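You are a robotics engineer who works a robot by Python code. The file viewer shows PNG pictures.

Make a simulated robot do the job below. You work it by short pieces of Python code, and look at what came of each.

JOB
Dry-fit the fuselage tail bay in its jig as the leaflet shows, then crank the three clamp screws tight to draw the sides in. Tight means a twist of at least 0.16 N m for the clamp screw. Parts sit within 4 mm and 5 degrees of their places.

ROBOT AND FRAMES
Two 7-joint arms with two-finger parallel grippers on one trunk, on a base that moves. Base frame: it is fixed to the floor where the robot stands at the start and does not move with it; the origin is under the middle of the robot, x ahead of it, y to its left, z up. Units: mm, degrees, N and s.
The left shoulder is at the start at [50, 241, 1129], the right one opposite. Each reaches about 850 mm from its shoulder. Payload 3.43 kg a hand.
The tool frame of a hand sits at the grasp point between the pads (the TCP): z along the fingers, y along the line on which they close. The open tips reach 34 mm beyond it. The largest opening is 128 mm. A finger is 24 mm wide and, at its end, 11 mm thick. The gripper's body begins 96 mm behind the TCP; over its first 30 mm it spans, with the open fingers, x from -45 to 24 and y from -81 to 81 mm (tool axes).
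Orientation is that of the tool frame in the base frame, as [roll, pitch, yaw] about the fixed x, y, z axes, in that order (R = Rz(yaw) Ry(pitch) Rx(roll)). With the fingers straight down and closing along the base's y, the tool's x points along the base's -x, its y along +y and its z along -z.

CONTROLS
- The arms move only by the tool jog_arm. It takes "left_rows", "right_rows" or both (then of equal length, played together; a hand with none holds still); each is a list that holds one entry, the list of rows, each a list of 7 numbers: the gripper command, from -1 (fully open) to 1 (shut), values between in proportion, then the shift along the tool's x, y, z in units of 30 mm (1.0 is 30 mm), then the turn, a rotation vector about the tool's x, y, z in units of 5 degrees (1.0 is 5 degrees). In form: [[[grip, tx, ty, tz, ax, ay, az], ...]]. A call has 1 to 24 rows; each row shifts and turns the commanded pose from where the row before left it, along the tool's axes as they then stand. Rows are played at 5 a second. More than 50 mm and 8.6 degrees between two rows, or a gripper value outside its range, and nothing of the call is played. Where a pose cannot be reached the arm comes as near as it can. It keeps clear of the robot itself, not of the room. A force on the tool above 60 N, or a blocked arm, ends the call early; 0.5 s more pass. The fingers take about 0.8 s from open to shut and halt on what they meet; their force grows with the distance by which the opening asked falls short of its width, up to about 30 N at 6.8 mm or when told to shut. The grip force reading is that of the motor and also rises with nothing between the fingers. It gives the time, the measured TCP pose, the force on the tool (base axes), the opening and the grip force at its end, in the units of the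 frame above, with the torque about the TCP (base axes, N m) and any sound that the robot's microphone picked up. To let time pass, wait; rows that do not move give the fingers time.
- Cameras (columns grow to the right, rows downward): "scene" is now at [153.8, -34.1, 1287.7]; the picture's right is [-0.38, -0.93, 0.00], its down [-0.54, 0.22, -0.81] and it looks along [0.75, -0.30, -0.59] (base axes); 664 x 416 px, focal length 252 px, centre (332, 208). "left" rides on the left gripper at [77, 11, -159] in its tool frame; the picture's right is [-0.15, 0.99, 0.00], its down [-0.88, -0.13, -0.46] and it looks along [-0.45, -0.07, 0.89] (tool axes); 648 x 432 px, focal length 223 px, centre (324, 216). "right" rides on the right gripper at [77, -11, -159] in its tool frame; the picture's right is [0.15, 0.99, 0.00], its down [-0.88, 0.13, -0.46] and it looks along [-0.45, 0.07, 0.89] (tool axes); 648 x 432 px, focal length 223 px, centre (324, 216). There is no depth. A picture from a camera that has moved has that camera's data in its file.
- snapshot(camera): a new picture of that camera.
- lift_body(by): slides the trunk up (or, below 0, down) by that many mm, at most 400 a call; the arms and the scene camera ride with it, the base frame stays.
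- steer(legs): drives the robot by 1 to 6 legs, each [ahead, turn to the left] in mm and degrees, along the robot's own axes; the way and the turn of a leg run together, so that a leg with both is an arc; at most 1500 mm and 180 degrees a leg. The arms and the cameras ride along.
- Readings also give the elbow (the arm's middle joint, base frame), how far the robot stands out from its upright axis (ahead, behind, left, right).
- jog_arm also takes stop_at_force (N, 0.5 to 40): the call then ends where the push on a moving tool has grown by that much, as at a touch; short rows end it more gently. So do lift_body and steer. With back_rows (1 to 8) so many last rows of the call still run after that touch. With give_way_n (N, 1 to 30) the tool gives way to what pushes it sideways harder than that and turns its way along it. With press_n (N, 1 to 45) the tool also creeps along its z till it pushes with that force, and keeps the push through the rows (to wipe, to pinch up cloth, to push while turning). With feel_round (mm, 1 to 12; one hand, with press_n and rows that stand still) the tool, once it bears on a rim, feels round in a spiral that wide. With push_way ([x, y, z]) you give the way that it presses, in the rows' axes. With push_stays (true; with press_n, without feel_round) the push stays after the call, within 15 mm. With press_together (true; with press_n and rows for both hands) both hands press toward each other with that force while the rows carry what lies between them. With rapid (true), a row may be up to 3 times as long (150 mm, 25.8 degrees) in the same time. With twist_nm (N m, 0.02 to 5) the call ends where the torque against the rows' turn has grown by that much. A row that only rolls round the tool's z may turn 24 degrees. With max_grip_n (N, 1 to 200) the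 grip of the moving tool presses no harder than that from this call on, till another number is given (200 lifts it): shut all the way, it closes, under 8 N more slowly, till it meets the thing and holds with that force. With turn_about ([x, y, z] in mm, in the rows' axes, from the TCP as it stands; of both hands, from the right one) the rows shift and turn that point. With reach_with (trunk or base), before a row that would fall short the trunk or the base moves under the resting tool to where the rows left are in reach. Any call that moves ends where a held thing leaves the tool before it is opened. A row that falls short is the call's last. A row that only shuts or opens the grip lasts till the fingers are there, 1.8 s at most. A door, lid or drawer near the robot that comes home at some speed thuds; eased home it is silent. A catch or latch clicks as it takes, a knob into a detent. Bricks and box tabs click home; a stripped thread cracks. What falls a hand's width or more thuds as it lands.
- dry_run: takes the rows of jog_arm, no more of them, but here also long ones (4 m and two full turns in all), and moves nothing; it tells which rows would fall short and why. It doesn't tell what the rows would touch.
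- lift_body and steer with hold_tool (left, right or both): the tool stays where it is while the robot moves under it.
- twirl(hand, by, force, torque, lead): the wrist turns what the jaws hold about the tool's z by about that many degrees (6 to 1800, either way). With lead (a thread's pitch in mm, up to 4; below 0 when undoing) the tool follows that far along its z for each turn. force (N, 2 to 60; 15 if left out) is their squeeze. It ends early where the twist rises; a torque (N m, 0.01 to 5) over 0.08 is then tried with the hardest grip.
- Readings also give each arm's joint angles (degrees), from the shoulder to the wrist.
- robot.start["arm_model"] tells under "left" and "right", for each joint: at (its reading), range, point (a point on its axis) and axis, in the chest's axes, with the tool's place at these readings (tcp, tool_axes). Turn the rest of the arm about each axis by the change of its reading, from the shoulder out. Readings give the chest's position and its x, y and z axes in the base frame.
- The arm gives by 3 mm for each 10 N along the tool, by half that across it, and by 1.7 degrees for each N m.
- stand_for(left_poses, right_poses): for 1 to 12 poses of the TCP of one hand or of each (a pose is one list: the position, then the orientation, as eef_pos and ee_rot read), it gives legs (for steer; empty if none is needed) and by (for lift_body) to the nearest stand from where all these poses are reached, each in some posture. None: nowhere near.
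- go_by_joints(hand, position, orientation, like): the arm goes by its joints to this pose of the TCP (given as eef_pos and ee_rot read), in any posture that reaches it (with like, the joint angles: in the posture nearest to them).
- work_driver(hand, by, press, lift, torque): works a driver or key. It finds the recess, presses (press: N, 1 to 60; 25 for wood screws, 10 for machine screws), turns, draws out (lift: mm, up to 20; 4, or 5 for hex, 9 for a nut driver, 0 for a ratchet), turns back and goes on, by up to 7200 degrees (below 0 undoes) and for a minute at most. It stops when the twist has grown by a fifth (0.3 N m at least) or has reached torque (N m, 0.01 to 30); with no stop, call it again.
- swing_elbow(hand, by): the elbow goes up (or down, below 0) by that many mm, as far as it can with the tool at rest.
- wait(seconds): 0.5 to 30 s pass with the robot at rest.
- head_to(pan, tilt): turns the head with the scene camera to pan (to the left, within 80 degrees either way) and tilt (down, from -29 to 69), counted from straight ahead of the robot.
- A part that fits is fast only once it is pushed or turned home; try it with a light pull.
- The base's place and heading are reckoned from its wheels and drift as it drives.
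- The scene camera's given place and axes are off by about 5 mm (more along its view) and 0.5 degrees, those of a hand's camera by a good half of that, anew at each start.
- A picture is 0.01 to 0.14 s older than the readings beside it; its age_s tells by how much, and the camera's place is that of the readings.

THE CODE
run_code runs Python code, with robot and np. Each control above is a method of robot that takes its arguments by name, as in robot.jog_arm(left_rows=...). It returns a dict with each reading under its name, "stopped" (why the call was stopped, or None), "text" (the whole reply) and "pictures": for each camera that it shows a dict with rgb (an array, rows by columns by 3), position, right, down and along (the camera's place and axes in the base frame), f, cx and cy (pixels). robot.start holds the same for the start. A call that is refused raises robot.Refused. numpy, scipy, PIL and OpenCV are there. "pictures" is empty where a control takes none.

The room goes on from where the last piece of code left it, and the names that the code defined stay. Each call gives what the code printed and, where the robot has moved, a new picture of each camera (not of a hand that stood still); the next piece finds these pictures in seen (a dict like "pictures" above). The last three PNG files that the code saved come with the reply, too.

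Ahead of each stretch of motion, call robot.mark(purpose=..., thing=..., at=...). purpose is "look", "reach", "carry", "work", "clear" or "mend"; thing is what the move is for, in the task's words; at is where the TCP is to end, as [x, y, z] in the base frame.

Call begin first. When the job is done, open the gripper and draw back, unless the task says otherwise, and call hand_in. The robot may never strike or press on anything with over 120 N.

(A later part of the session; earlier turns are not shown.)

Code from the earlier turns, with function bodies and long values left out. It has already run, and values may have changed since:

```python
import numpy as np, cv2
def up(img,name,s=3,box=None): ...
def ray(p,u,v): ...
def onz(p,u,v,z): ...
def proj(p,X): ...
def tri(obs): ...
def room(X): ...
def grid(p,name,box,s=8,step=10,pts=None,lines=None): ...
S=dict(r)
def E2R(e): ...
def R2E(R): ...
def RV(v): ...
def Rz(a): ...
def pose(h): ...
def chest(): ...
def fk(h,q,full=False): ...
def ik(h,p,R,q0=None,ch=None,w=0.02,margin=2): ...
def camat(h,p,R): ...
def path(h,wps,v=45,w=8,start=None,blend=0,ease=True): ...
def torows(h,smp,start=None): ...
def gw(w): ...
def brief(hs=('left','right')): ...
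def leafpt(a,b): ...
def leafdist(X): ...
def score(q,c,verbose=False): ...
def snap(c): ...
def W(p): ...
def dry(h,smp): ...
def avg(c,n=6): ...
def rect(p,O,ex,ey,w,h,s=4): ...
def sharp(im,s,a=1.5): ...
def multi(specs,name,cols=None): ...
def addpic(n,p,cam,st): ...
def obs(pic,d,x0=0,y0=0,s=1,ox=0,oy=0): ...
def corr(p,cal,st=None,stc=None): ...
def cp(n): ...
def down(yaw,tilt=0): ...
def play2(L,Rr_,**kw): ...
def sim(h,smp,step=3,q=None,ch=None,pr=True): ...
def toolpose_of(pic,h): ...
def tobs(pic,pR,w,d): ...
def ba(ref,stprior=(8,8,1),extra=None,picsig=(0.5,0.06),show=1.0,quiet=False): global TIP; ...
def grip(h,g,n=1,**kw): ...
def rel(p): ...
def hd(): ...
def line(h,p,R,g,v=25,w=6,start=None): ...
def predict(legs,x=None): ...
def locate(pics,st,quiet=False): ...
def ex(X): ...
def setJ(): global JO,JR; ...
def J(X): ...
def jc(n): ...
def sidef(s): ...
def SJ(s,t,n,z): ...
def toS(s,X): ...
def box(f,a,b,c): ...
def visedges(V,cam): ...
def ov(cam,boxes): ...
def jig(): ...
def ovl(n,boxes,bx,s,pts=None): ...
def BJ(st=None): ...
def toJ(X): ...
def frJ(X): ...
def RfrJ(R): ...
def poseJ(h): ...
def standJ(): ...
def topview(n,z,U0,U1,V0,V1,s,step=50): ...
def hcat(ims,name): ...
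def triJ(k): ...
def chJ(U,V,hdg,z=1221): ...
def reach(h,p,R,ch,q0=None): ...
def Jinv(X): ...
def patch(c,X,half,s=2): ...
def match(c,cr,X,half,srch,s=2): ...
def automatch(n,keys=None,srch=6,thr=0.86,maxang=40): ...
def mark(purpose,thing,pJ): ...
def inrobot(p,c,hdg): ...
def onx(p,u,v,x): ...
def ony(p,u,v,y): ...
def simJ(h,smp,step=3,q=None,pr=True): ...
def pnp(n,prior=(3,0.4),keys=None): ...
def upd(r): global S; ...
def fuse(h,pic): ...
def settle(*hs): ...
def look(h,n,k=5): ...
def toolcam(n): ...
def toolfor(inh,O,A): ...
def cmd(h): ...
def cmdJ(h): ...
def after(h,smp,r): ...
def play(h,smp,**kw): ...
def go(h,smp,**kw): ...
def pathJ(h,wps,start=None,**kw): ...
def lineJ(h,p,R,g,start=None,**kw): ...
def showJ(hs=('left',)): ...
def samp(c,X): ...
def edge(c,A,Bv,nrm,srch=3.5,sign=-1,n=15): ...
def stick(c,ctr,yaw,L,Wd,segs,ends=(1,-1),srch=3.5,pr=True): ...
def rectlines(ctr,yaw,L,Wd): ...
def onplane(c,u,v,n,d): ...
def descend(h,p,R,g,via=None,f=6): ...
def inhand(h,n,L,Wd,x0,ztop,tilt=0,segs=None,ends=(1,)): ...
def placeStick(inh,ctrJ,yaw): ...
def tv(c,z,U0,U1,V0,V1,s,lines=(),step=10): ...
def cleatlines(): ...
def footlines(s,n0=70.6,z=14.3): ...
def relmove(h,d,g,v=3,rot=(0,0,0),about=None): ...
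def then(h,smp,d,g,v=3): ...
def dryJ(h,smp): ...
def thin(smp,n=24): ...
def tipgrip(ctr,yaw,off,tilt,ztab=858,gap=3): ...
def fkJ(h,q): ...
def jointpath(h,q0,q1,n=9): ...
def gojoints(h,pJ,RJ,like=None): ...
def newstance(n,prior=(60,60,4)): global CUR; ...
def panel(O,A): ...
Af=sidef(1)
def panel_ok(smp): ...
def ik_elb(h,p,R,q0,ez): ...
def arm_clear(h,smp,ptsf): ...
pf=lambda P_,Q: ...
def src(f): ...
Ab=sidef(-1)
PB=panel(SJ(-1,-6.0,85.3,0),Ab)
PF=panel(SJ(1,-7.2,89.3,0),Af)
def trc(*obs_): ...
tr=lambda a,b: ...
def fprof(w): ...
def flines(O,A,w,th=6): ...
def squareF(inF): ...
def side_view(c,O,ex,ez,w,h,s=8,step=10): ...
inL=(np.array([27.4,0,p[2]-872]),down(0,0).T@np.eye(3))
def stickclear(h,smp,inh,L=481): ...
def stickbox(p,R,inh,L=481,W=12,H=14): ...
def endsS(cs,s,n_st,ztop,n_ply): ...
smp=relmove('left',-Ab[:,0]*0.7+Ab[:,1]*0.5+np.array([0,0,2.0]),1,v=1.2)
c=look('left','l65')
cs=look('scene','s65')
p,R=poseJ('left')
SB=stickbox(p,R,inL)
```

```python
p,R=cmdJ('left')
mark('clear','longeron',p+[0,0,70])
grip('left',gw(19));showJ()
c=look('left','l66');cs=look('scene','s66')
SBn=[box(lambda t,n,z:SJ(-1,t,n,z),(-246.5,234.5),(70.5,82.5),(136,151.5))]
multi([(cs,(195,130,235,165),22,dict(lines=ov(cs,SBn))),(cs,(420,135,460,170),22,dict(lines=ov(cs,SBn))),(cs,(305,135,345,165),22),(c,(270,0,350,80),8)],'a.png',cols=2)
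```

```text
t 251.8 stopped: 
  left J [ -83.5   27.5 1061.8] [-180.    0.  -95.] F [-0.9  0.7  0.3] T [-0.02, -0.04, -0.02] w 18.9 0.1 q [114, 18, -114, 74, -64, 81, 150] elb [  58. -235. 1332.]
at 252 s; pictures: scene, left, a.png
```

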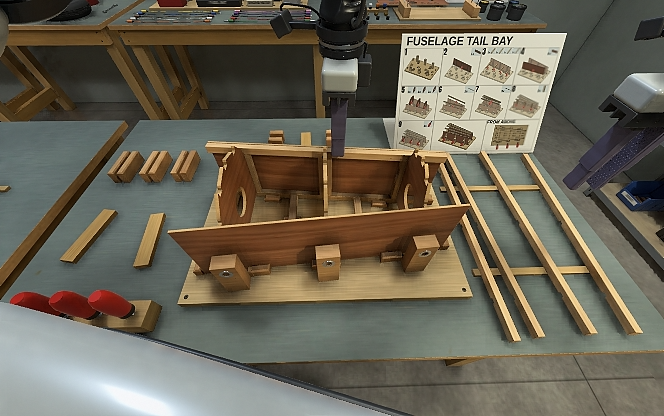

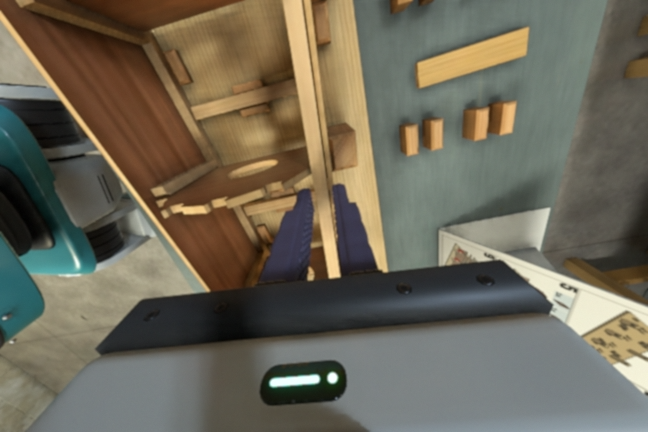

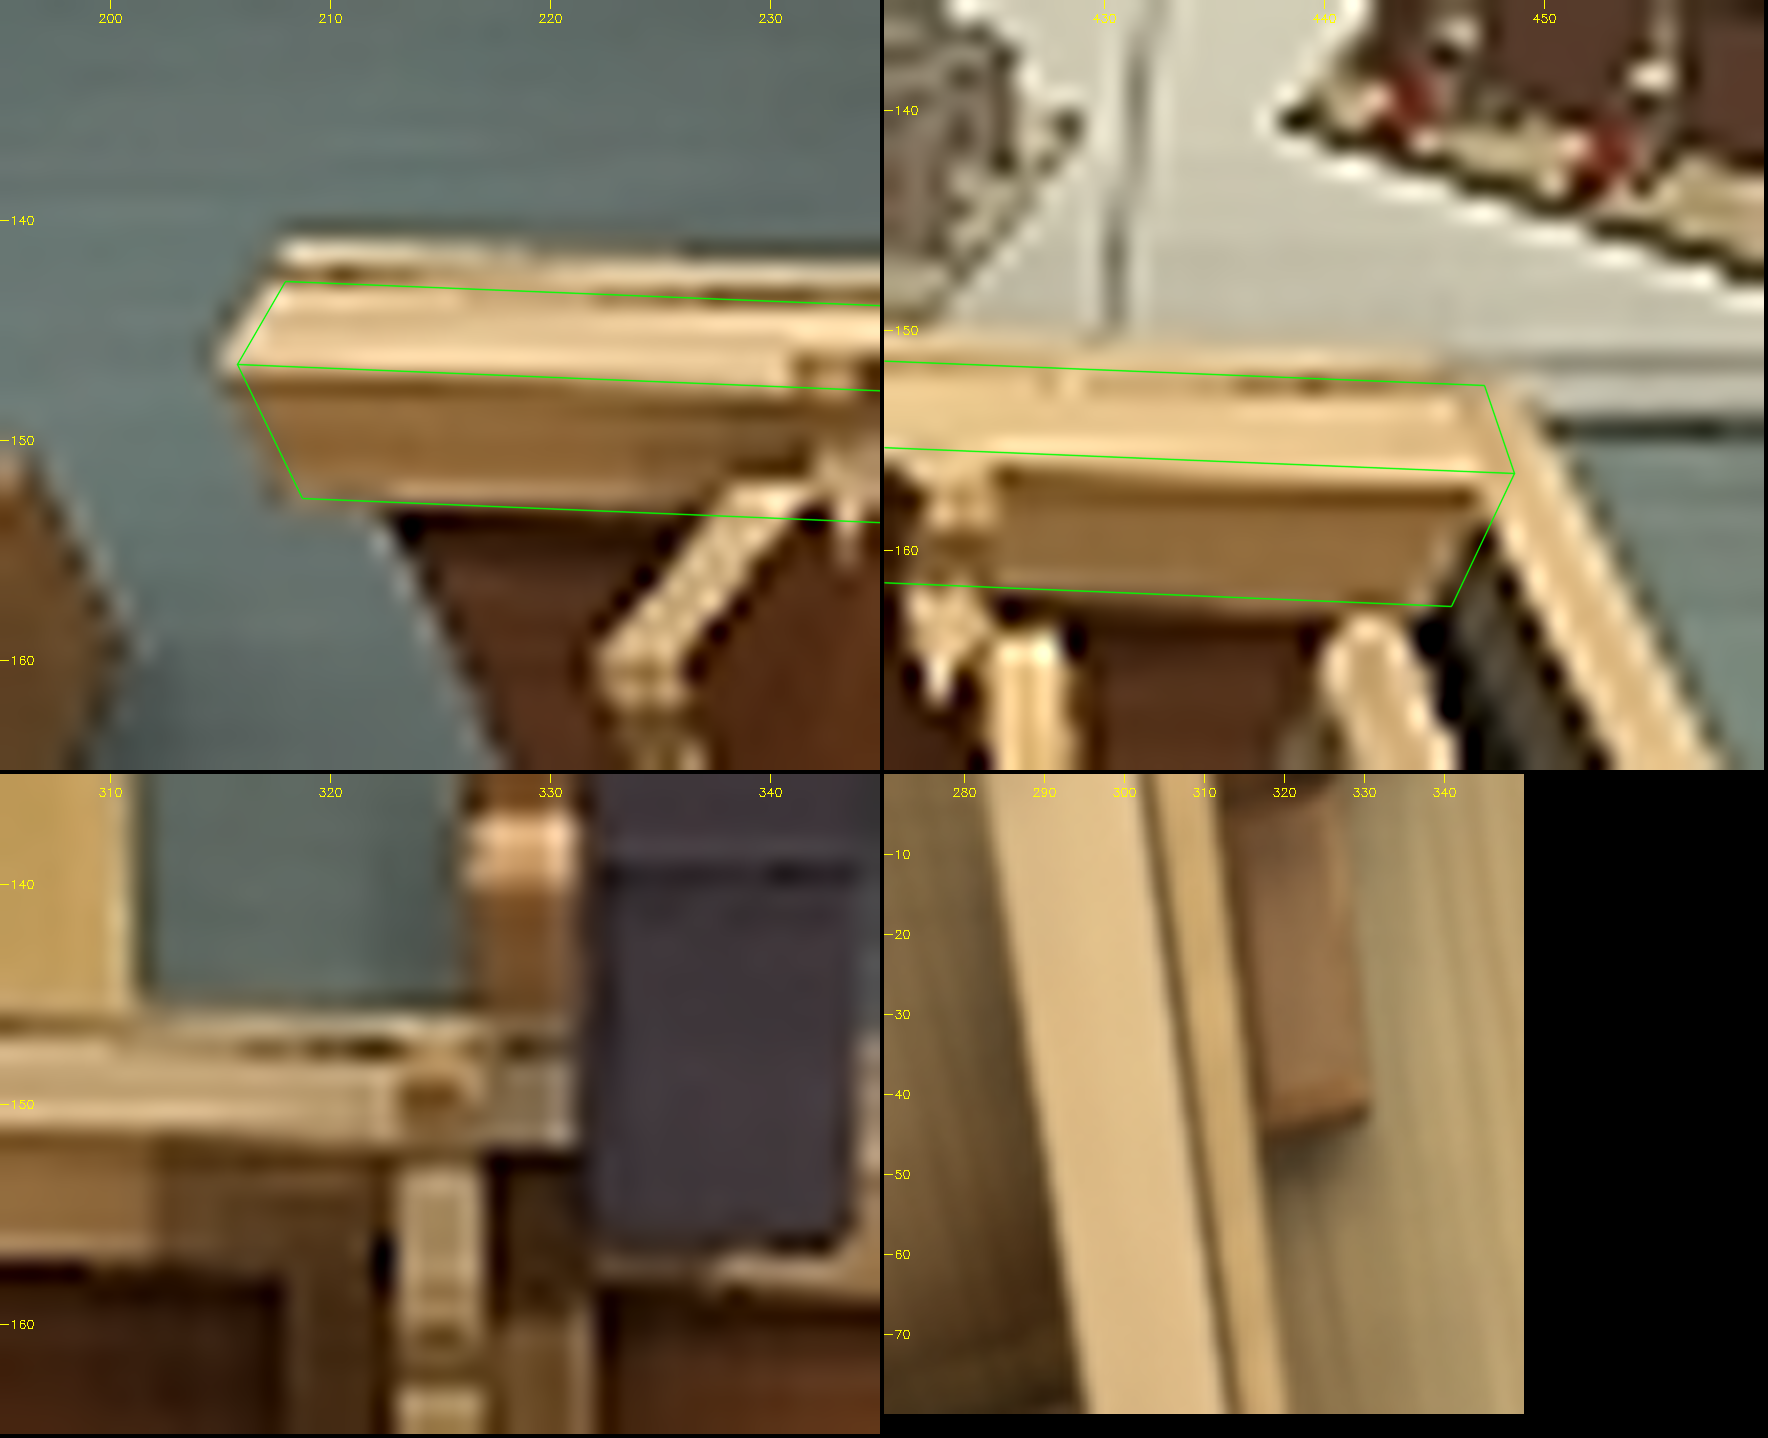

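```python
for n in('l66','l58','l55','l57','l50'):
    for z in(868,869.5):
        try: stick(jc(n),[-301,-55.5,z],2.7,135,30,[(-55,-10),(10,55)])
        except Exception as e: print(n,e)
hcat([tv(jc('l66'),869,-390,-200,-120,10,5),tv(jc('l58'),869,-390,-200,-120,10,5),tv(jc('l57'),869,-390,-200,-120,10,5)],'a.png')
for tl in(0,10,15,20,25):
    p_,R_=tipgrip([-301,-55.5,869],182.7,54,tl,gap=2.5)
    q,e,pts=ik('left',frJ(p_),RfrJ(R_),S['left_joint angles'])
    B=[p_+R_@np.array(v) for v in((-45,0,-96),(-45,0,-126),(-50,0,-200),(-75,0,-150))]
    print(tl,np.round(p_),np.round(q).astype(int),round(e,1),[np.round(toJ(x)) for x in pts[3:]],np.round(B)[:,[0,2]].tolist())
```

```text
stick [-298.7  -54.6  868. ] 2.79 widths [30.5 30.4] grad [29.5 27.1] ends [ 0.4 24.2  0.5 24.4]
stick [-297.8  -54.6  869.5] 2.74 widths [30.3 30.2] grad [29.6 27.2] ends [ 0.2 24.3  0.1 24.5]
stick [-301.6  -54.6  868. ] 2.7 widths [30.7 30.4] grad [15.9 14.2] ends [ 0.7 17.7  0.6 16.2]
stick [-300.8  -54.9  869.5] 2.79 widths [30.6 30.3] grad [15.9 14.2] ends [ 0.5 17.7  0.4 16.3]
stick [-300.9  -52.6  868. ] -1.66 widths [30.  30.7] grad [11.3 20.3] ends [-1.4 21.7  0.3  0.3]
stick [-301.9  -52.5  869.5] -1.53 widths [29.9 30.6] grad [10.8 20.7] ends [ 0.8 21.8  1.9  0.4]
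stick [-300.5  -51.5  868. ] 2.74 widths [30.4 30.1] grad [22.2 20.5] ends [ 0.6 23.9  0.6 24.6]
stick [-300.2  -53.3  869.5] 2.79 widths [30.3 30. ] grad [22.3 20.6] ends [ 0.3 24.   0.2 24.7]
stick [-301.5  -54.7  868. ] 2.61 widths [30.6 30.5] grad [15.1 13.4] ends [ 0.6 17.9  0.6 15. ]
stick [-300.7  -54.   869.5] 2.66 widths [30.6 30.4] grad [15.2 13.5] ends [ 0.3 18.   0.4 15. ]
0 [-247.  -53.  894.] [  83    2 -110    8  -71   77   23] 10.8 [array([  55., -145., 1176.]), array([ -42., -129., 1166.]), array([-230.,  -58., 1131.]), array([-232.,  -57., 1076.])] [[-202.0, 990.0], [-202.0, 1020.0], [-197.0, 1094.0], [-172.0, 1044.0]]
10 [-241.  -53.  896.] [  90   15 -117   40  -76   65   43] 0.0 [array([  39., -213., 1212.]), array([ -46., -170., 1190.]), array([-200.,  -51., 1128.]), array([-210.,  -51., 1074.])] [[-180.0, 983.0], [-175.0, 1012.0], [-157.0, 1084.0], [-141.0, 1031.0]]
15 [-238.  -53.  896.] [  93   19 -121   52  -81   59   53] 0.0 [array([  38., -233., 1227.]), array([ -41., -182., 1198.]), array([-177.,  -50., 1124.]), array([-191.,  -50., 1071.])] [[-170.0, 977.0], [-162.0, 1006.0], [-138.0, 1077.0], [-127.0, 1022.0]]
20 [-235.  -52.  896.] [  96   21 -125   61  -87   53   62] 0.0 [array([  39., -244., 1240.]), array([ -34., -188., 1206.]), array([-155.,  -49., 1118.]), array([-174.,  -49., 1066.])] [[-160.0, 971.0], [-150.0, 999.0], [-120.0, 1067.0], [-114.0, 1012.0]]
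25 [-233.  -52.  896.] [  99   21 -130   68  -94   49   72] 0.0 [array([  40., -247., 1254.]), array([ -27., -189., 1212.]), array([-133.,  -48., 1110.]), array([-156.,  -49., 1060.])] [[-151.0, 964.0], [-139.0, 991.0], [-103.0, 1056.0], [-101.0, 1000.0]]
at 252 s; pictures: a.png
```

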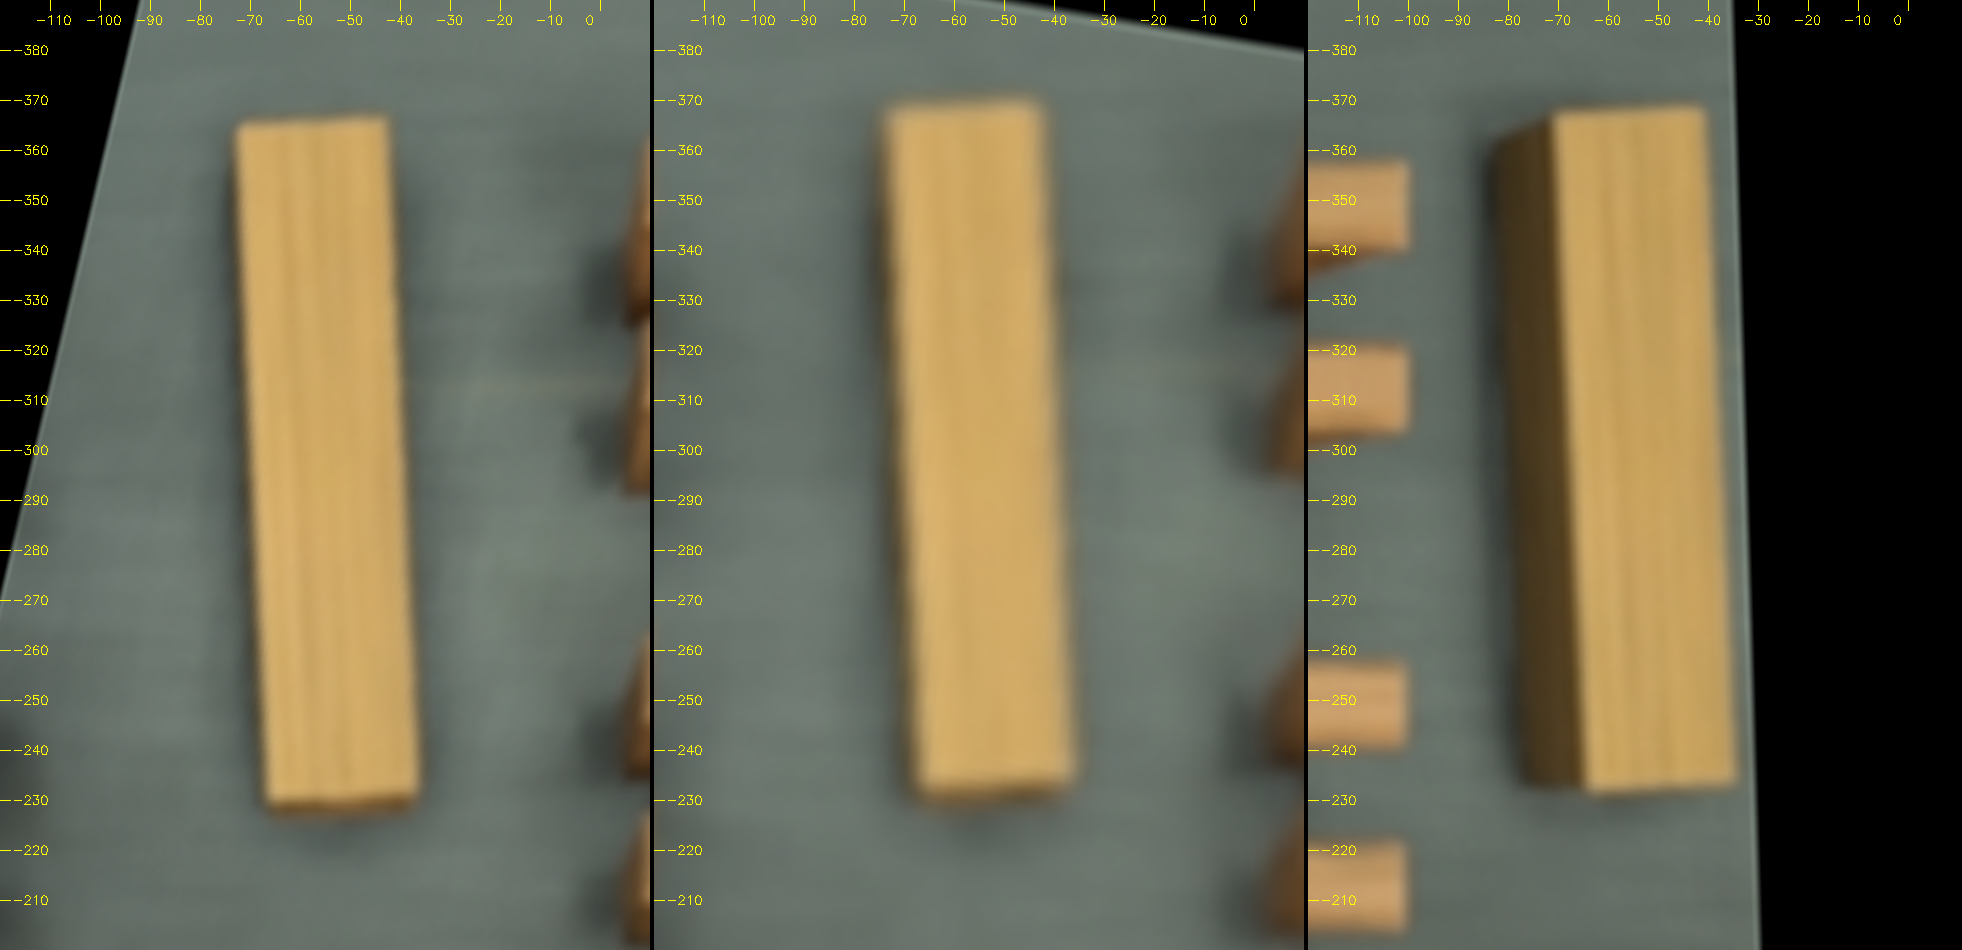

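```python
p,R=cmdJ('left')
pg,Rg=tipgrip([-300.3,-54.3,870],182.75,54,13,gap=2.0)
smp=lineJ('left',p+[0,0,22],R,gw(19),v=12);st=(toJ(smp[-1][0]),BJ()[0]@smp[-1][1])
smp+=pathJ('left',[(p+[-15,0,48],down(260,0),gw(48)),(np.array([-205,-42,1085.]),down(195,12),gw(48)),(pg+[0,0,110],Rg,gw(48)),(pg+[0,0,45],Rg,gw(48))],v=36,w=7,start=st,blend=0.8)
print(len(smp));o=simJ('left',smp,step=2)
mark('reach','caul',pg)
if go('left',smp):
    showJ();c=look('left','l67');cs=look('scene','s67')
    stick(c,[-300.3,-54.3,870],2.75,135,30,[(-55,-10),(0,30)],ends=(-1,))
```

```text
18
0 [ 114   18 -114   73  -63   83  150] 0.0 tcp [ -84.   28. 1074.] elb [  61. -234. 1339.]
2 [ 115   17 -112   69  -62   86  144] 0.0 tcp [ -93.   28. 1100.] elb [  63. -229. 1345.]
4 [ 115   16 -112   64  -65   89  127] 0.0 tcp [-117.   16. 1106.] elb [  62. -224. 1342.]
6 [ 113   17 -112   62  -68   88  112] 0.0 tcp [-139.    2. 1101.] elb [  60. -226. 1336.]
8 [ 112   17 -112   60  -71   87   96] 0.0 tcp [-161.  -13. 1096.] elb [  57. -230. 1330.]
10 [ 111   19 -112   59  -74   85   81] 0.0 tcp [-182.  -27. 1091.] elb [  55. -236. 1324.]
12 [ 110   20 -112   58  -77   82   66] 0.0 tcp [-205.  -41. 1080.] elb [  53. -243. 1316.]
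14 [ 103   21 -113   54  -79   75   53] 0.0 tcp [-230.  -49. 1024.] elb [  44. -244. 1283.]
16 [  96   20 -114   52  -81   68   50] 0.0 tcp [-239.  -51.  956.] elb [  39. -239. 1248.]
17 [  95   20 -115   51  -82   67   50] 0.0 tcp [-239.  -51.  941.] elb [  39. -237. 1240.]
 dev left [-1.46 -2.29 -0.62] [0.27 0.2  0.24]
t 255.9 stopped: 
  left J [-240.2  -53.6  940.1] [ 179.7  -13.2 -176.9] F [ 0.5 -0.3  0.2] T [0.01, 0.0, 0.01] w 48.2 0.0 q [96, 20, -116, 52, -80, 66, 50] elb [  37. -236. 1239.]
stick [-300.1  -55.8  870. ] 2.69 widths [30.2 30.2] grad [35.9 29.5] ends [ 0.  39.2]
at 256 s; pictures: scene, left
```

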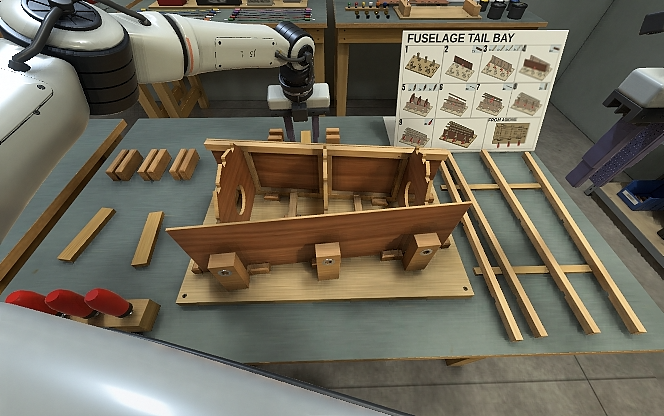

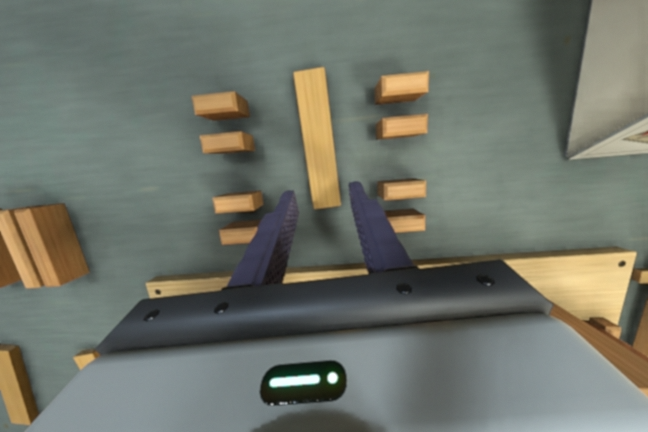

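```python
pg,Rg=tipgrip([-300.1,-55.1,870],182.7,54,13,gap=2.0)
smp=lineJ('left',pg+[0,0,8],Rg,gw(44),v=13)
smp=then('left',smp,[0,0,-8],gw(44),v=4)
go('left',smp,stop_at_force=8);showJ()
c=look('left','l68');stick(c,[-300.3,-54.3,870],2.75,135,30,[(-55,-10),(0,30)],ends=(-1,));print(pg)
```

```text
dev left [1.76 0.53 0.18] [0.22 0.21 0.33]
t 258.0 stopped: 
  left J [-236.8  -51.7  895.9] [ 179.8  -13.2 -176.9] F [-0.6  0.5  0.8] T [-0.03, 0.05, -0.05] w 43.6 0.1 q [92, 19, -116, 50, -82, 62, 50] elb [  38. -233. 1215.]
stick [-298.8  -55.   870. ] 2.75 widths [30.  29.9] grad [45. 38.] ends [ 0.  49.7]
[-238.5  -52.2  895.7]
at 258 s; pictures: scene, left
```

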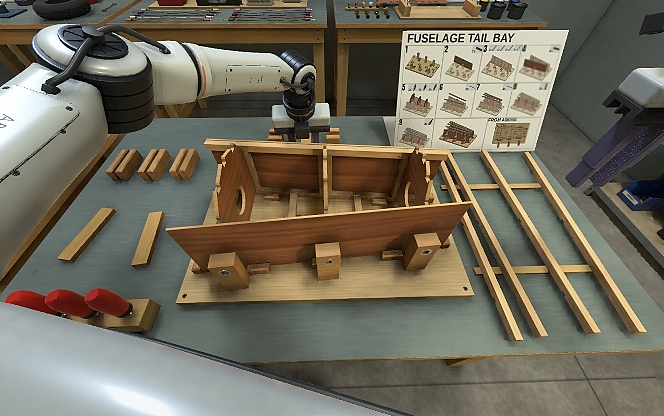

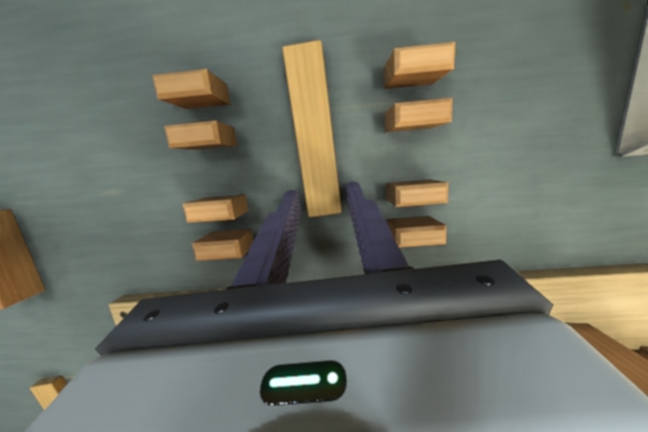

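```python
grip('left',1);showJ()
c=look('left','l69');ctr,yw=stick(c,[-299,-54.8,870],2.75,135,30,[(-55,-10),(0,30)],ends=(-1,))
p,R=poseJ('left')
# caul frame: x toward the future lower end, z = top face normal; origin = top face centre
inK=(R.T@(ctr-p),R.T@Rz(yw+180));print(inK)
PT_=dict(s=163.6,m=-7.2,b=-178.3)
def caulpose(inh,t,n_out,zb):
    A=np.array([[0,0,-1],Af[:,0],Af[:,1]]).T
    if np.linalg.det(A)<0: A[:,1]*=-1
    return toolfor(inh,SJ(1,t,n_out,zb+67.5),A)
print({k:(v['range']) for k,v in (enumerate(robot.start['arm_model']['left']['joints']) if isinstance(robot.start['arm_model']['left'],dict) and 'joints' in robot.start['arm_model']['left'] else [])})
def multiik(h,p,R,ch,n=14,seed=0):
    rng=np.random.default_rng(seed);out=[]
    for i in range(n):
        q0=np.array([rng.uniform(20,140),rng.uniform(20,110),rng.uniform(-130,-40),90,rng.uniform(-150,150),rng.uniform(-80,90),rng.uniform(-150,150)])
        q,e,pts=ik(h,p,R,q0,ch=ch)
        if e<0.5: out.append((q,pts))
    return out
for st_ in((800,-100,175,1130),):
  for k in 'smb':
    p_,R_=caulpose(inK,PT_[k],104,0)
    print(st_,k,np.round(p_))
    for q,pts in multiik('left',p_,R_,chJ(*st_)): print('   ',np.round(q).astype(int),np.round(pts[3]))
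```

```text
t 259.0 stopped: 
  left J [-236.3  -52.2  895.6] [ 179.8  -13.2 -177.4] F [-0.2 -0.1 -0.3] T [-0.0, 0.05, 0.01] w 28.6 29.9 q [92, 19, -116, 50, -82, 62, 50] elb [  38. -233. 1215.]
stick [-299.1  -55.5  870. ] 2.51 widths [30. 30.] grad [42.7 37.5] ends [ 0.  46.8]
(array([54.8, -0.6, 39.3]), array([[ 1. ,  0. ,  0.2],
       [ 0. , -1. ,  0. ],
       [ 0.2, -0. , -1. ]]))
{}
(800, -100, 175, 1130) s [ 105.  174. 1006.]
(800, -100, 175, 1130) m [ 120.    4. 1006.]
    [ 56 -13 -54  68 -31 -76  66] [ 483. -231.  973.]
    [  63   -8  -65   68  160   80 -107] [ 461. -248. 1001.]
    [ 109  -16 -133   68 -136   70  -59] [ 456. -212. 1211.]
    [ 113  -20 -140   68 -129   65  -55] [ 470. -195. 1227.]
    [  65   -8  -67   68  162   80 -105] [ 457. -251. 1007.]
    [  65   -8  -67   68  162   80 -105] [ 457. -251. 1007.]
    [ 101  -10 -121   68 -147   76  -67] [ 439. -237. 1178.]
    [  99   -9 -117   68   29  -77  110] [ 435. -243. 1166.]
    [  91   -6 -105   68 -162   80  -78] [ 429. -257. 1129.]
    [  47  -21  -38   68  134   69 -125] [ 521. -195.  947.]
    [ 85  -5 -96  68   9 -82  96] [ 429. -263. 1099.]
    [ 57 -12 -56  68 -29 -77  67] [ 479. -234.  977.]
    [ 83  -5 -94  68   7 -82  94] [ 430. -264. 1091.]
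    [ 82  -5 -92  68   6 -82  93] [ 430. -264. 1085.]
(800, -100, 175, 1130) b [ 135. -167. 1006.]
    [ 82  27 -93 101   4 -84  94] [ 438. -436. 1088.]
    [  49   17  -51  101  162   80 -120] [ 490. -392.  940.]
    [ 120    8 -142  101 -150   71  -45] [ 452. -342. 1270.]
    [ 122    5 -145  101 -148   69  -42] [ 457. -329. 1280.]
    [  49   17  -51  101  162   80 -120] [ 490. -392.  940.]
    [  49   17  -51  101  162   80 -120] [ 490. -392.  940.]
    [ 103   22 -119  101 -162   80  -66] [ 433. -409. 1188.]
    [  90   26 -103  101    9  -83  101] [ 433. -431. 1126.]
    [ 103   22 -119  101 -162   80  -66] [ 433. -409. 1188.]
    [  37    5  -35  101  152   73 -136] [ 529. -333.  892.]
    [ 82  27 -92 101   4 -84  93] [ 438. -436. 1087.]
    [ 64  25 -71 101  -7 -83  77] [ 458. -427. 1010.]
    [ 87  27 -99 101   7 -83  98] [ 435. -434. 1110.]
    [ 84  27 -96 101   6 -83  96] [ 436. -435. 1100.]
at 259 s; pictures: scene, left
```

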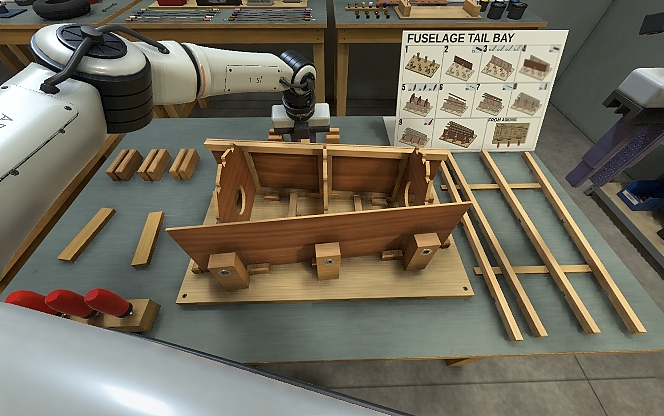

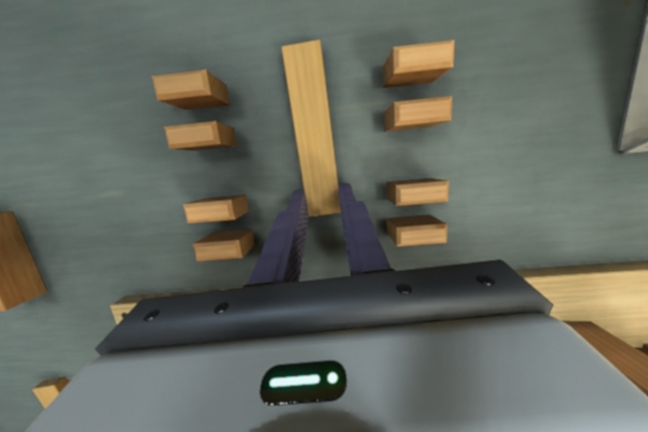

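```python
inK=(inK[0]*np.array([1,0,1]),squareF(inK)[1])
p,R=cmdJ('left')
pw=np.array([-30,-450,1110.]);Rw=down(105,13)
mark('carry','caul',pw)
smp=lineJ('left',p+[0,0,14],R,1,v=8);st=(toJ(smp[-1][0]),BJ()[0]@smp[-1][1])
smp+=pathJ('left',[(p+[0,0,150],R,1),(np.array([-200,-230,1105.]),down(160,13),1),(pw,Rw,1)],v=44,w=7,start=st,blend=1.2)
print(len(smp));o=simJ('left',smp,step=2)
go('left',smp);showJ(('left','right'))
c=look('left','l70');cs=look('scene','s70');cr=look('right','r70')
print(inhand('left','l70',135,30,(down(0,13)@inK[0])[0],(down(0,13)@inK[0])[2],13,[(-20,10),(20,55)]))
print(robot.start['arm_model']['left'])
```

```text
19
0 [  92   19 -116   49  -82   63   50] 0.0 tcp [-238.  -52.  903.] elb [  39. -231. 1219.]
2 [  95   20 -116   51  -81   66   50] 0.0 tcp [-238.  -52.  933.] elb [  40. -236. 1235.]
4 [ 103   21 -114   53  -79   74   48] 0.0 tcp [-237.  -56. 1014.] elb [  45. -246. 1276.]
6 [ 109   31 -113   62  -78   77   40] 0.0 tcp [-227. -104. 1063.] elb [  58. -298. 1301.]
8 [ 114   44 -112   71  -78   79   26] 0.0 tcp [-210. -182. 1089.] elb [  86. -370. 1307.]
10 [ 118   56 -111   78  -78   83   10] 0.0 tcp [-183. -250. 1105.] elb [ 121. -426. 1299.]
12 [ 122   68 -110   85  -78   87   -7] 0.0 tcp [-143. -304. 1107.] elb [ 162. -472. 1281.]
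14 [ 125   79 -109   88  -78   93  -26] 0.0 tcp [-101. -358. 1108.] elb [ 202. -503. 1257.]
16 [ 128   87 -107   88  -79  102  -46] 0.0 tcp [ -60. -411. 1109.] elb [ 237. -522. 1234.]
18 [ 129   92 -105   87  -81  108  -60] 0.0 tcp [ -30. -450. 1110.] elb [ 257. -529. 1218.]
 dev left [-1.47 -0.13  0.53] [ 0.07 -0.19  0.08]
t 263.3 stopped: 
  left J [ -31.5 -450.1 1110.5] [179.8 -13.  105.1] F [-0.8 -0.2  0. ] T [0.01, 0.02, 0.01] w 28.6 29.9 q [125, 92, -102, 87, -80, 107, -61] elb [ 259. -530. 1226.]
  right J [  29.1  440.4 1068.9] [ 179.9    0.  -180. ] F [ 0.8  0.5 -0.7] T [-0.01, 0.01, -0.03] w 29.6 0.0 q [112, 45, -110, 77, -74, 89, 13] elb [ 325.  486. 1301.]
stick [ 62.3   0.9 -26. ] -0.13 widths [28.8 29.4] grad [10.1 19.8] ends [ 0.  47.1]
(array([54.8, -0.9, 39.3]), array([[ 1. ,  0. ,  0.2],
       [ 0. , -1. ,  0. ],
       [ 0.2,  0. , -1. ]]))
{'at': [127.49, -4.37, -75.87, 60.89, -59.61, 115.16, -103.02], 'range': [[-66.0, 170.0], [-23.0, 147.0], [-147.0, 147.0], [2.0, 144.0], [-164.0, 164.0], [-115.0, 115.0], [-172.0, 172.0]], 'point': [[50.0, 176.8, 0.0], [50.0, 241.2, 0.0], [123.6, 234.1, 56.4], [291.1, 198.2, 191.1], [326.5, 121.6, 241.1], [368.1, -58.3, 327.8], [368.1, -58.3, 272.8]], 'axis': [[0.0, -1.0, 0.0], [-0.6087, 0.0, 0.7934], [-0.7911, 0.0762, -0.6069], [0.5755, -0.2435, -0.7807], [-0.2037, 0.8819, -0.4252], [0.9743, 0.2251, 0.0], [0.0, 0.0, 1.0]], 'slides': [False, False, False, False, False, False, False], 'tcp': [368.1, -58.3, 91.8], 'tool_axes': [[-1.0, 0.0002, 0.0], [0.0002, 1.0, 0.0], [0.0, 0.0, -1.0]]}
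at 263 s; pictures: scene, left
```

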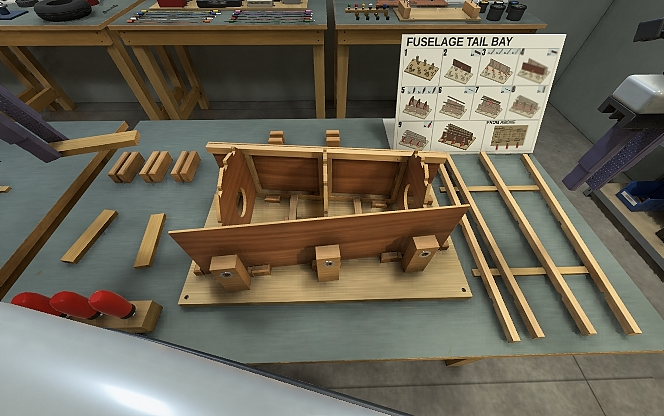

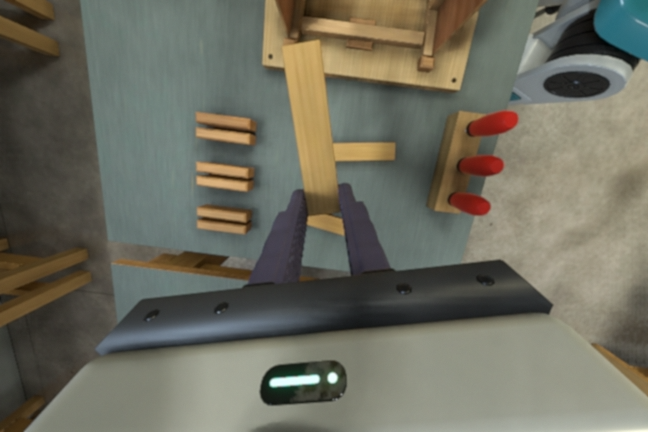

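```python
hcat([tv(jc('l50'),884,-270,260,290,610,2.9,step=50),tv(jc('r70'),884,-270,260,290,610,2.9,step=50)],'a.png')
G0=dict(L1=([-5,320,884],0),S1=([-9,358,884],1.4),S2=([-9,456,884],-0.3),S3=([-9,556.5,884],-4.6))
for k,(ct,yw) in G0.items():
    print(k)
    for n in('l50','l54','l58','r70','s70'):
        ends=(1,-1) if n in('l54','l58','s70') else ((-1,) if n[0]=='l' else (1,))
        try: stick(jc(n),ct,yw,481,12,[(-100,-40),(0,60),(140,190)] if n[0]!='l' else [(-220,-160),(-130,-60),(0,60),(140,190)],ends=ends,srch=5)
        except Exception as e: print(n,e)
```

```text
L1
stick [ -1.5 319.3 884. ] -0.44 widths [14.1 13.6 13.9 13.8] grad [23.1 22.9 23.  13.7] ends [ 0.  21.6]
stick [ -3.7 318.  884. ] -0.3 widths [14.1 13.9 13.9 13.6] grad [22.8 18.4 19.5 19.2] ends [-2.   1.7 -2.  23. ]
stick [ -2.7 317.7 884. ] -0.45 widths [13.3 12.5 11.9 13.6] grad [21.6  9.3  0.  23.7] ends [-0.5 12.5 -0.5 24. ]
stick [ -0.8 319.9 884. ] -0.38 widths [12.8 12.  12.4] grad [45.4 33.7 36.7] ends [ 0.  33.6]
stick [ -3.2 315.7 884. ] -0.28 widths [12.5 12.3 12.4] grad [35.9 44.7 58.6] ends [ 1.4 66.1  1.5  4. ]
S1
stick [ -6.5 356.1 884. ] 1.45 widths [13.4 13.3 13.8 13.7] grad [18.9 18.9 20.4 15.5] ends [ 0.  26.1]
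stick [ -9.6 354.3 884. ] 1.57 widths [13.3 13.1 13.3 13.2] grad [17.4 17.5 19.8 17.5] ends [-2.  -0.1 -2.  23.9]
stick [ -7.3 354.9 884. ] 1.56 widths [13.5 13.1 13.3 13.2] grad [18.2 12.9  8.7 17.4] ends [-0.3 15.5 -0.2 26.1]
stick [ -3.9 356.6 884. ] 1.56 widths [12.3 12.9 12.4] grad [45.5 31.1 29.9] ends [0.1 3.6]
stick [ -7.2 352.3 884. ] 1.58 widths [12.4 12.3 11.9] grad [35.9 38.  43.8] ends [-0.4 67.2  1.9  3.2]
S2
stick [ -8.3 455.4 884. ] -0.23 widths [13.1 12.9 13.  13.3] grad [19.4 18.5 18.5 13.8] ends [ 0.  21.3]
stick [ -9.  453.4 884. ] -0.2 widths [13.4 13.2 13.7 12.5] grad [17.7 19.2 17.3 14.9] ends [-0.5 12.5 -0.5 23.1]
stick [ -9.2 453.9 884. ] -0.11 widths [12.8 13.6 13.4 13.4] grad [13.  18.3 17.7 16.9] ends [-0.2 12.  -0.2 24.1]
stick [ -8.  455.2 884. ] -0.13 widths [12.6 12.6 12.6] grad [45.7 38.5 30.9] ends [ 0. 19.]
stick [ -7.7 451.1 884. ] -0.1 widths [12.7 12.2 12.4] grad [35.5 24.4 39.1] ends [-2.  35.8 -2.   7.6]
S3
stick [ -2.3 554.3 884. ] -5.54 widths [13.  13.  12.9 13.3] grad [18.3 19.3 13.2 17.5] ends [-2.  18.3]
stick [ -4.9 551.4 884. ] -4.98 widths [13.2 13.3 13.4 13.4] grad [18.2 18.8 17.3 17.3] ends [-1.  16.5 -2.  13.7]
stick [ -7.  556.9 884. ] -4.09 widths [11.9  8.1 11.9  8. ] grad [-0.1  0.  -0.  -0. ] ends [1.3 0.5 1.2 5.1]
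stick [ -8.2 555.6 884. ] -5.6 widths [12.5 12.5  8. ] grad [38.  32.7 -0.2] ends [-0.4  1.2]
stick [ -4.5 552.1 884. ] -3.1 widths [11.9 15.8 10.3] grad [29.6 -0.1  0.1] ends [ 1.9  2.6 -2.   3.3]
at 263 s; pictures: a.png
```

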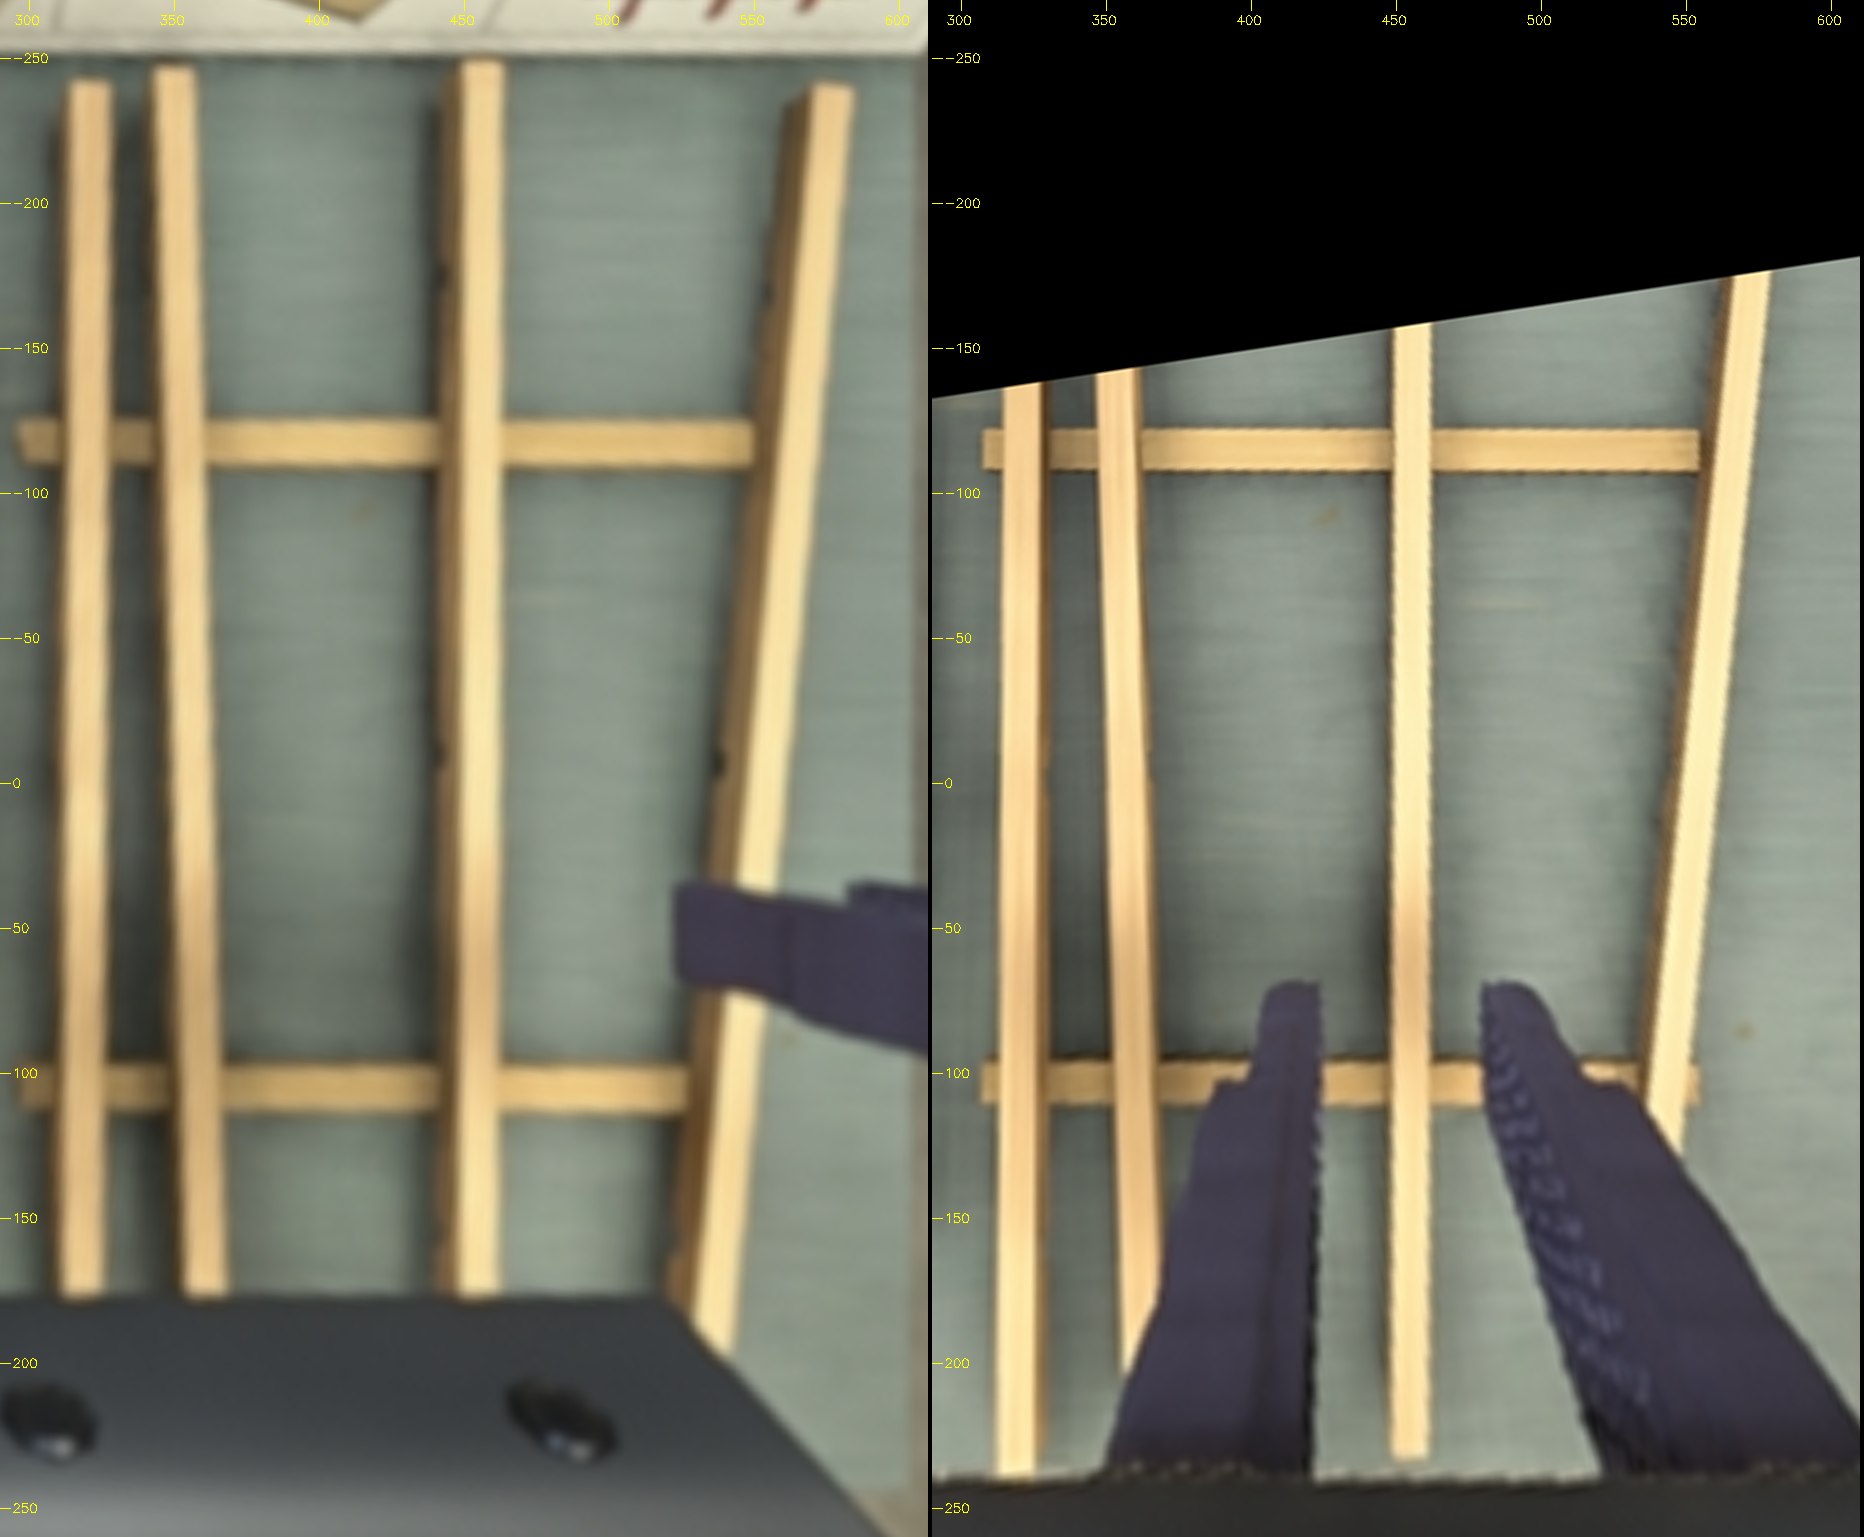

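```python
R0=down(179.6,0);pg=np.array([-2+23,319.7,876.5+34])
mark('reach','longeron',pg)
smp=pathJ('right',[(pg+[0,10,110],R0,gw(24)),(pg+[0,0,40],R0,gw(24))],v=34,blend=1)
print(len(smp));o=simJ('right',smp,step=2)
if go('right',smp):
    showJ(('right',));c=look('right','r71');cs=look('scene','s71')
    stick(c,[-2,319.7,882],-0.4,481,12,[(-120,-70),(-60,0),(60,100)],ends=())
    multi([(c,(0,0,420,300),4,dict(lines=ov(c,PB+PF+jig())))],'a.png')
```

```text
7
0 [ 111   44 -110   79  -74   88   16] 0.0 tcp [  29.  424. 1063.] elb [ 323.  487. 1302.]
2 [ 109   40 -110   85  -75   84   25] 0.0 tcp [  24.  366. 1037.] elb [ 303.  475. 1298.]
4 [ 105   37 -111   87  -77   79   32] 0.0 tcp [ 21. 327. 996.] elb [ 284.  464. 1285.]
6 [ 101   35 -113   87  -80   74   33] 0.0 tcp [ 21. 320. 950.] elb [ 275.  460. 1266.]
 dev right [-1.26  0.57 -2.06] [ 0.37 -0.09 -0.05]
t 265.2 stopped: 
  right J [ 19.7 320.3 948.4] [179.6   0.1 179.5] F [ 0.6 -0.7 -0.4] T [0.03, 0.03, 0.01] w 23.7 0.0 q [100, 35, -113, 87, -80, 74, 33] elb [ 275.  461. 1265.]
stick [ -2.  318.9 882. ] -0.29 widths [12.5 12.6 12.8] grad [69.1 63.5 45.8] ends []
at 265 s; pictures: scene, right, a.png
```

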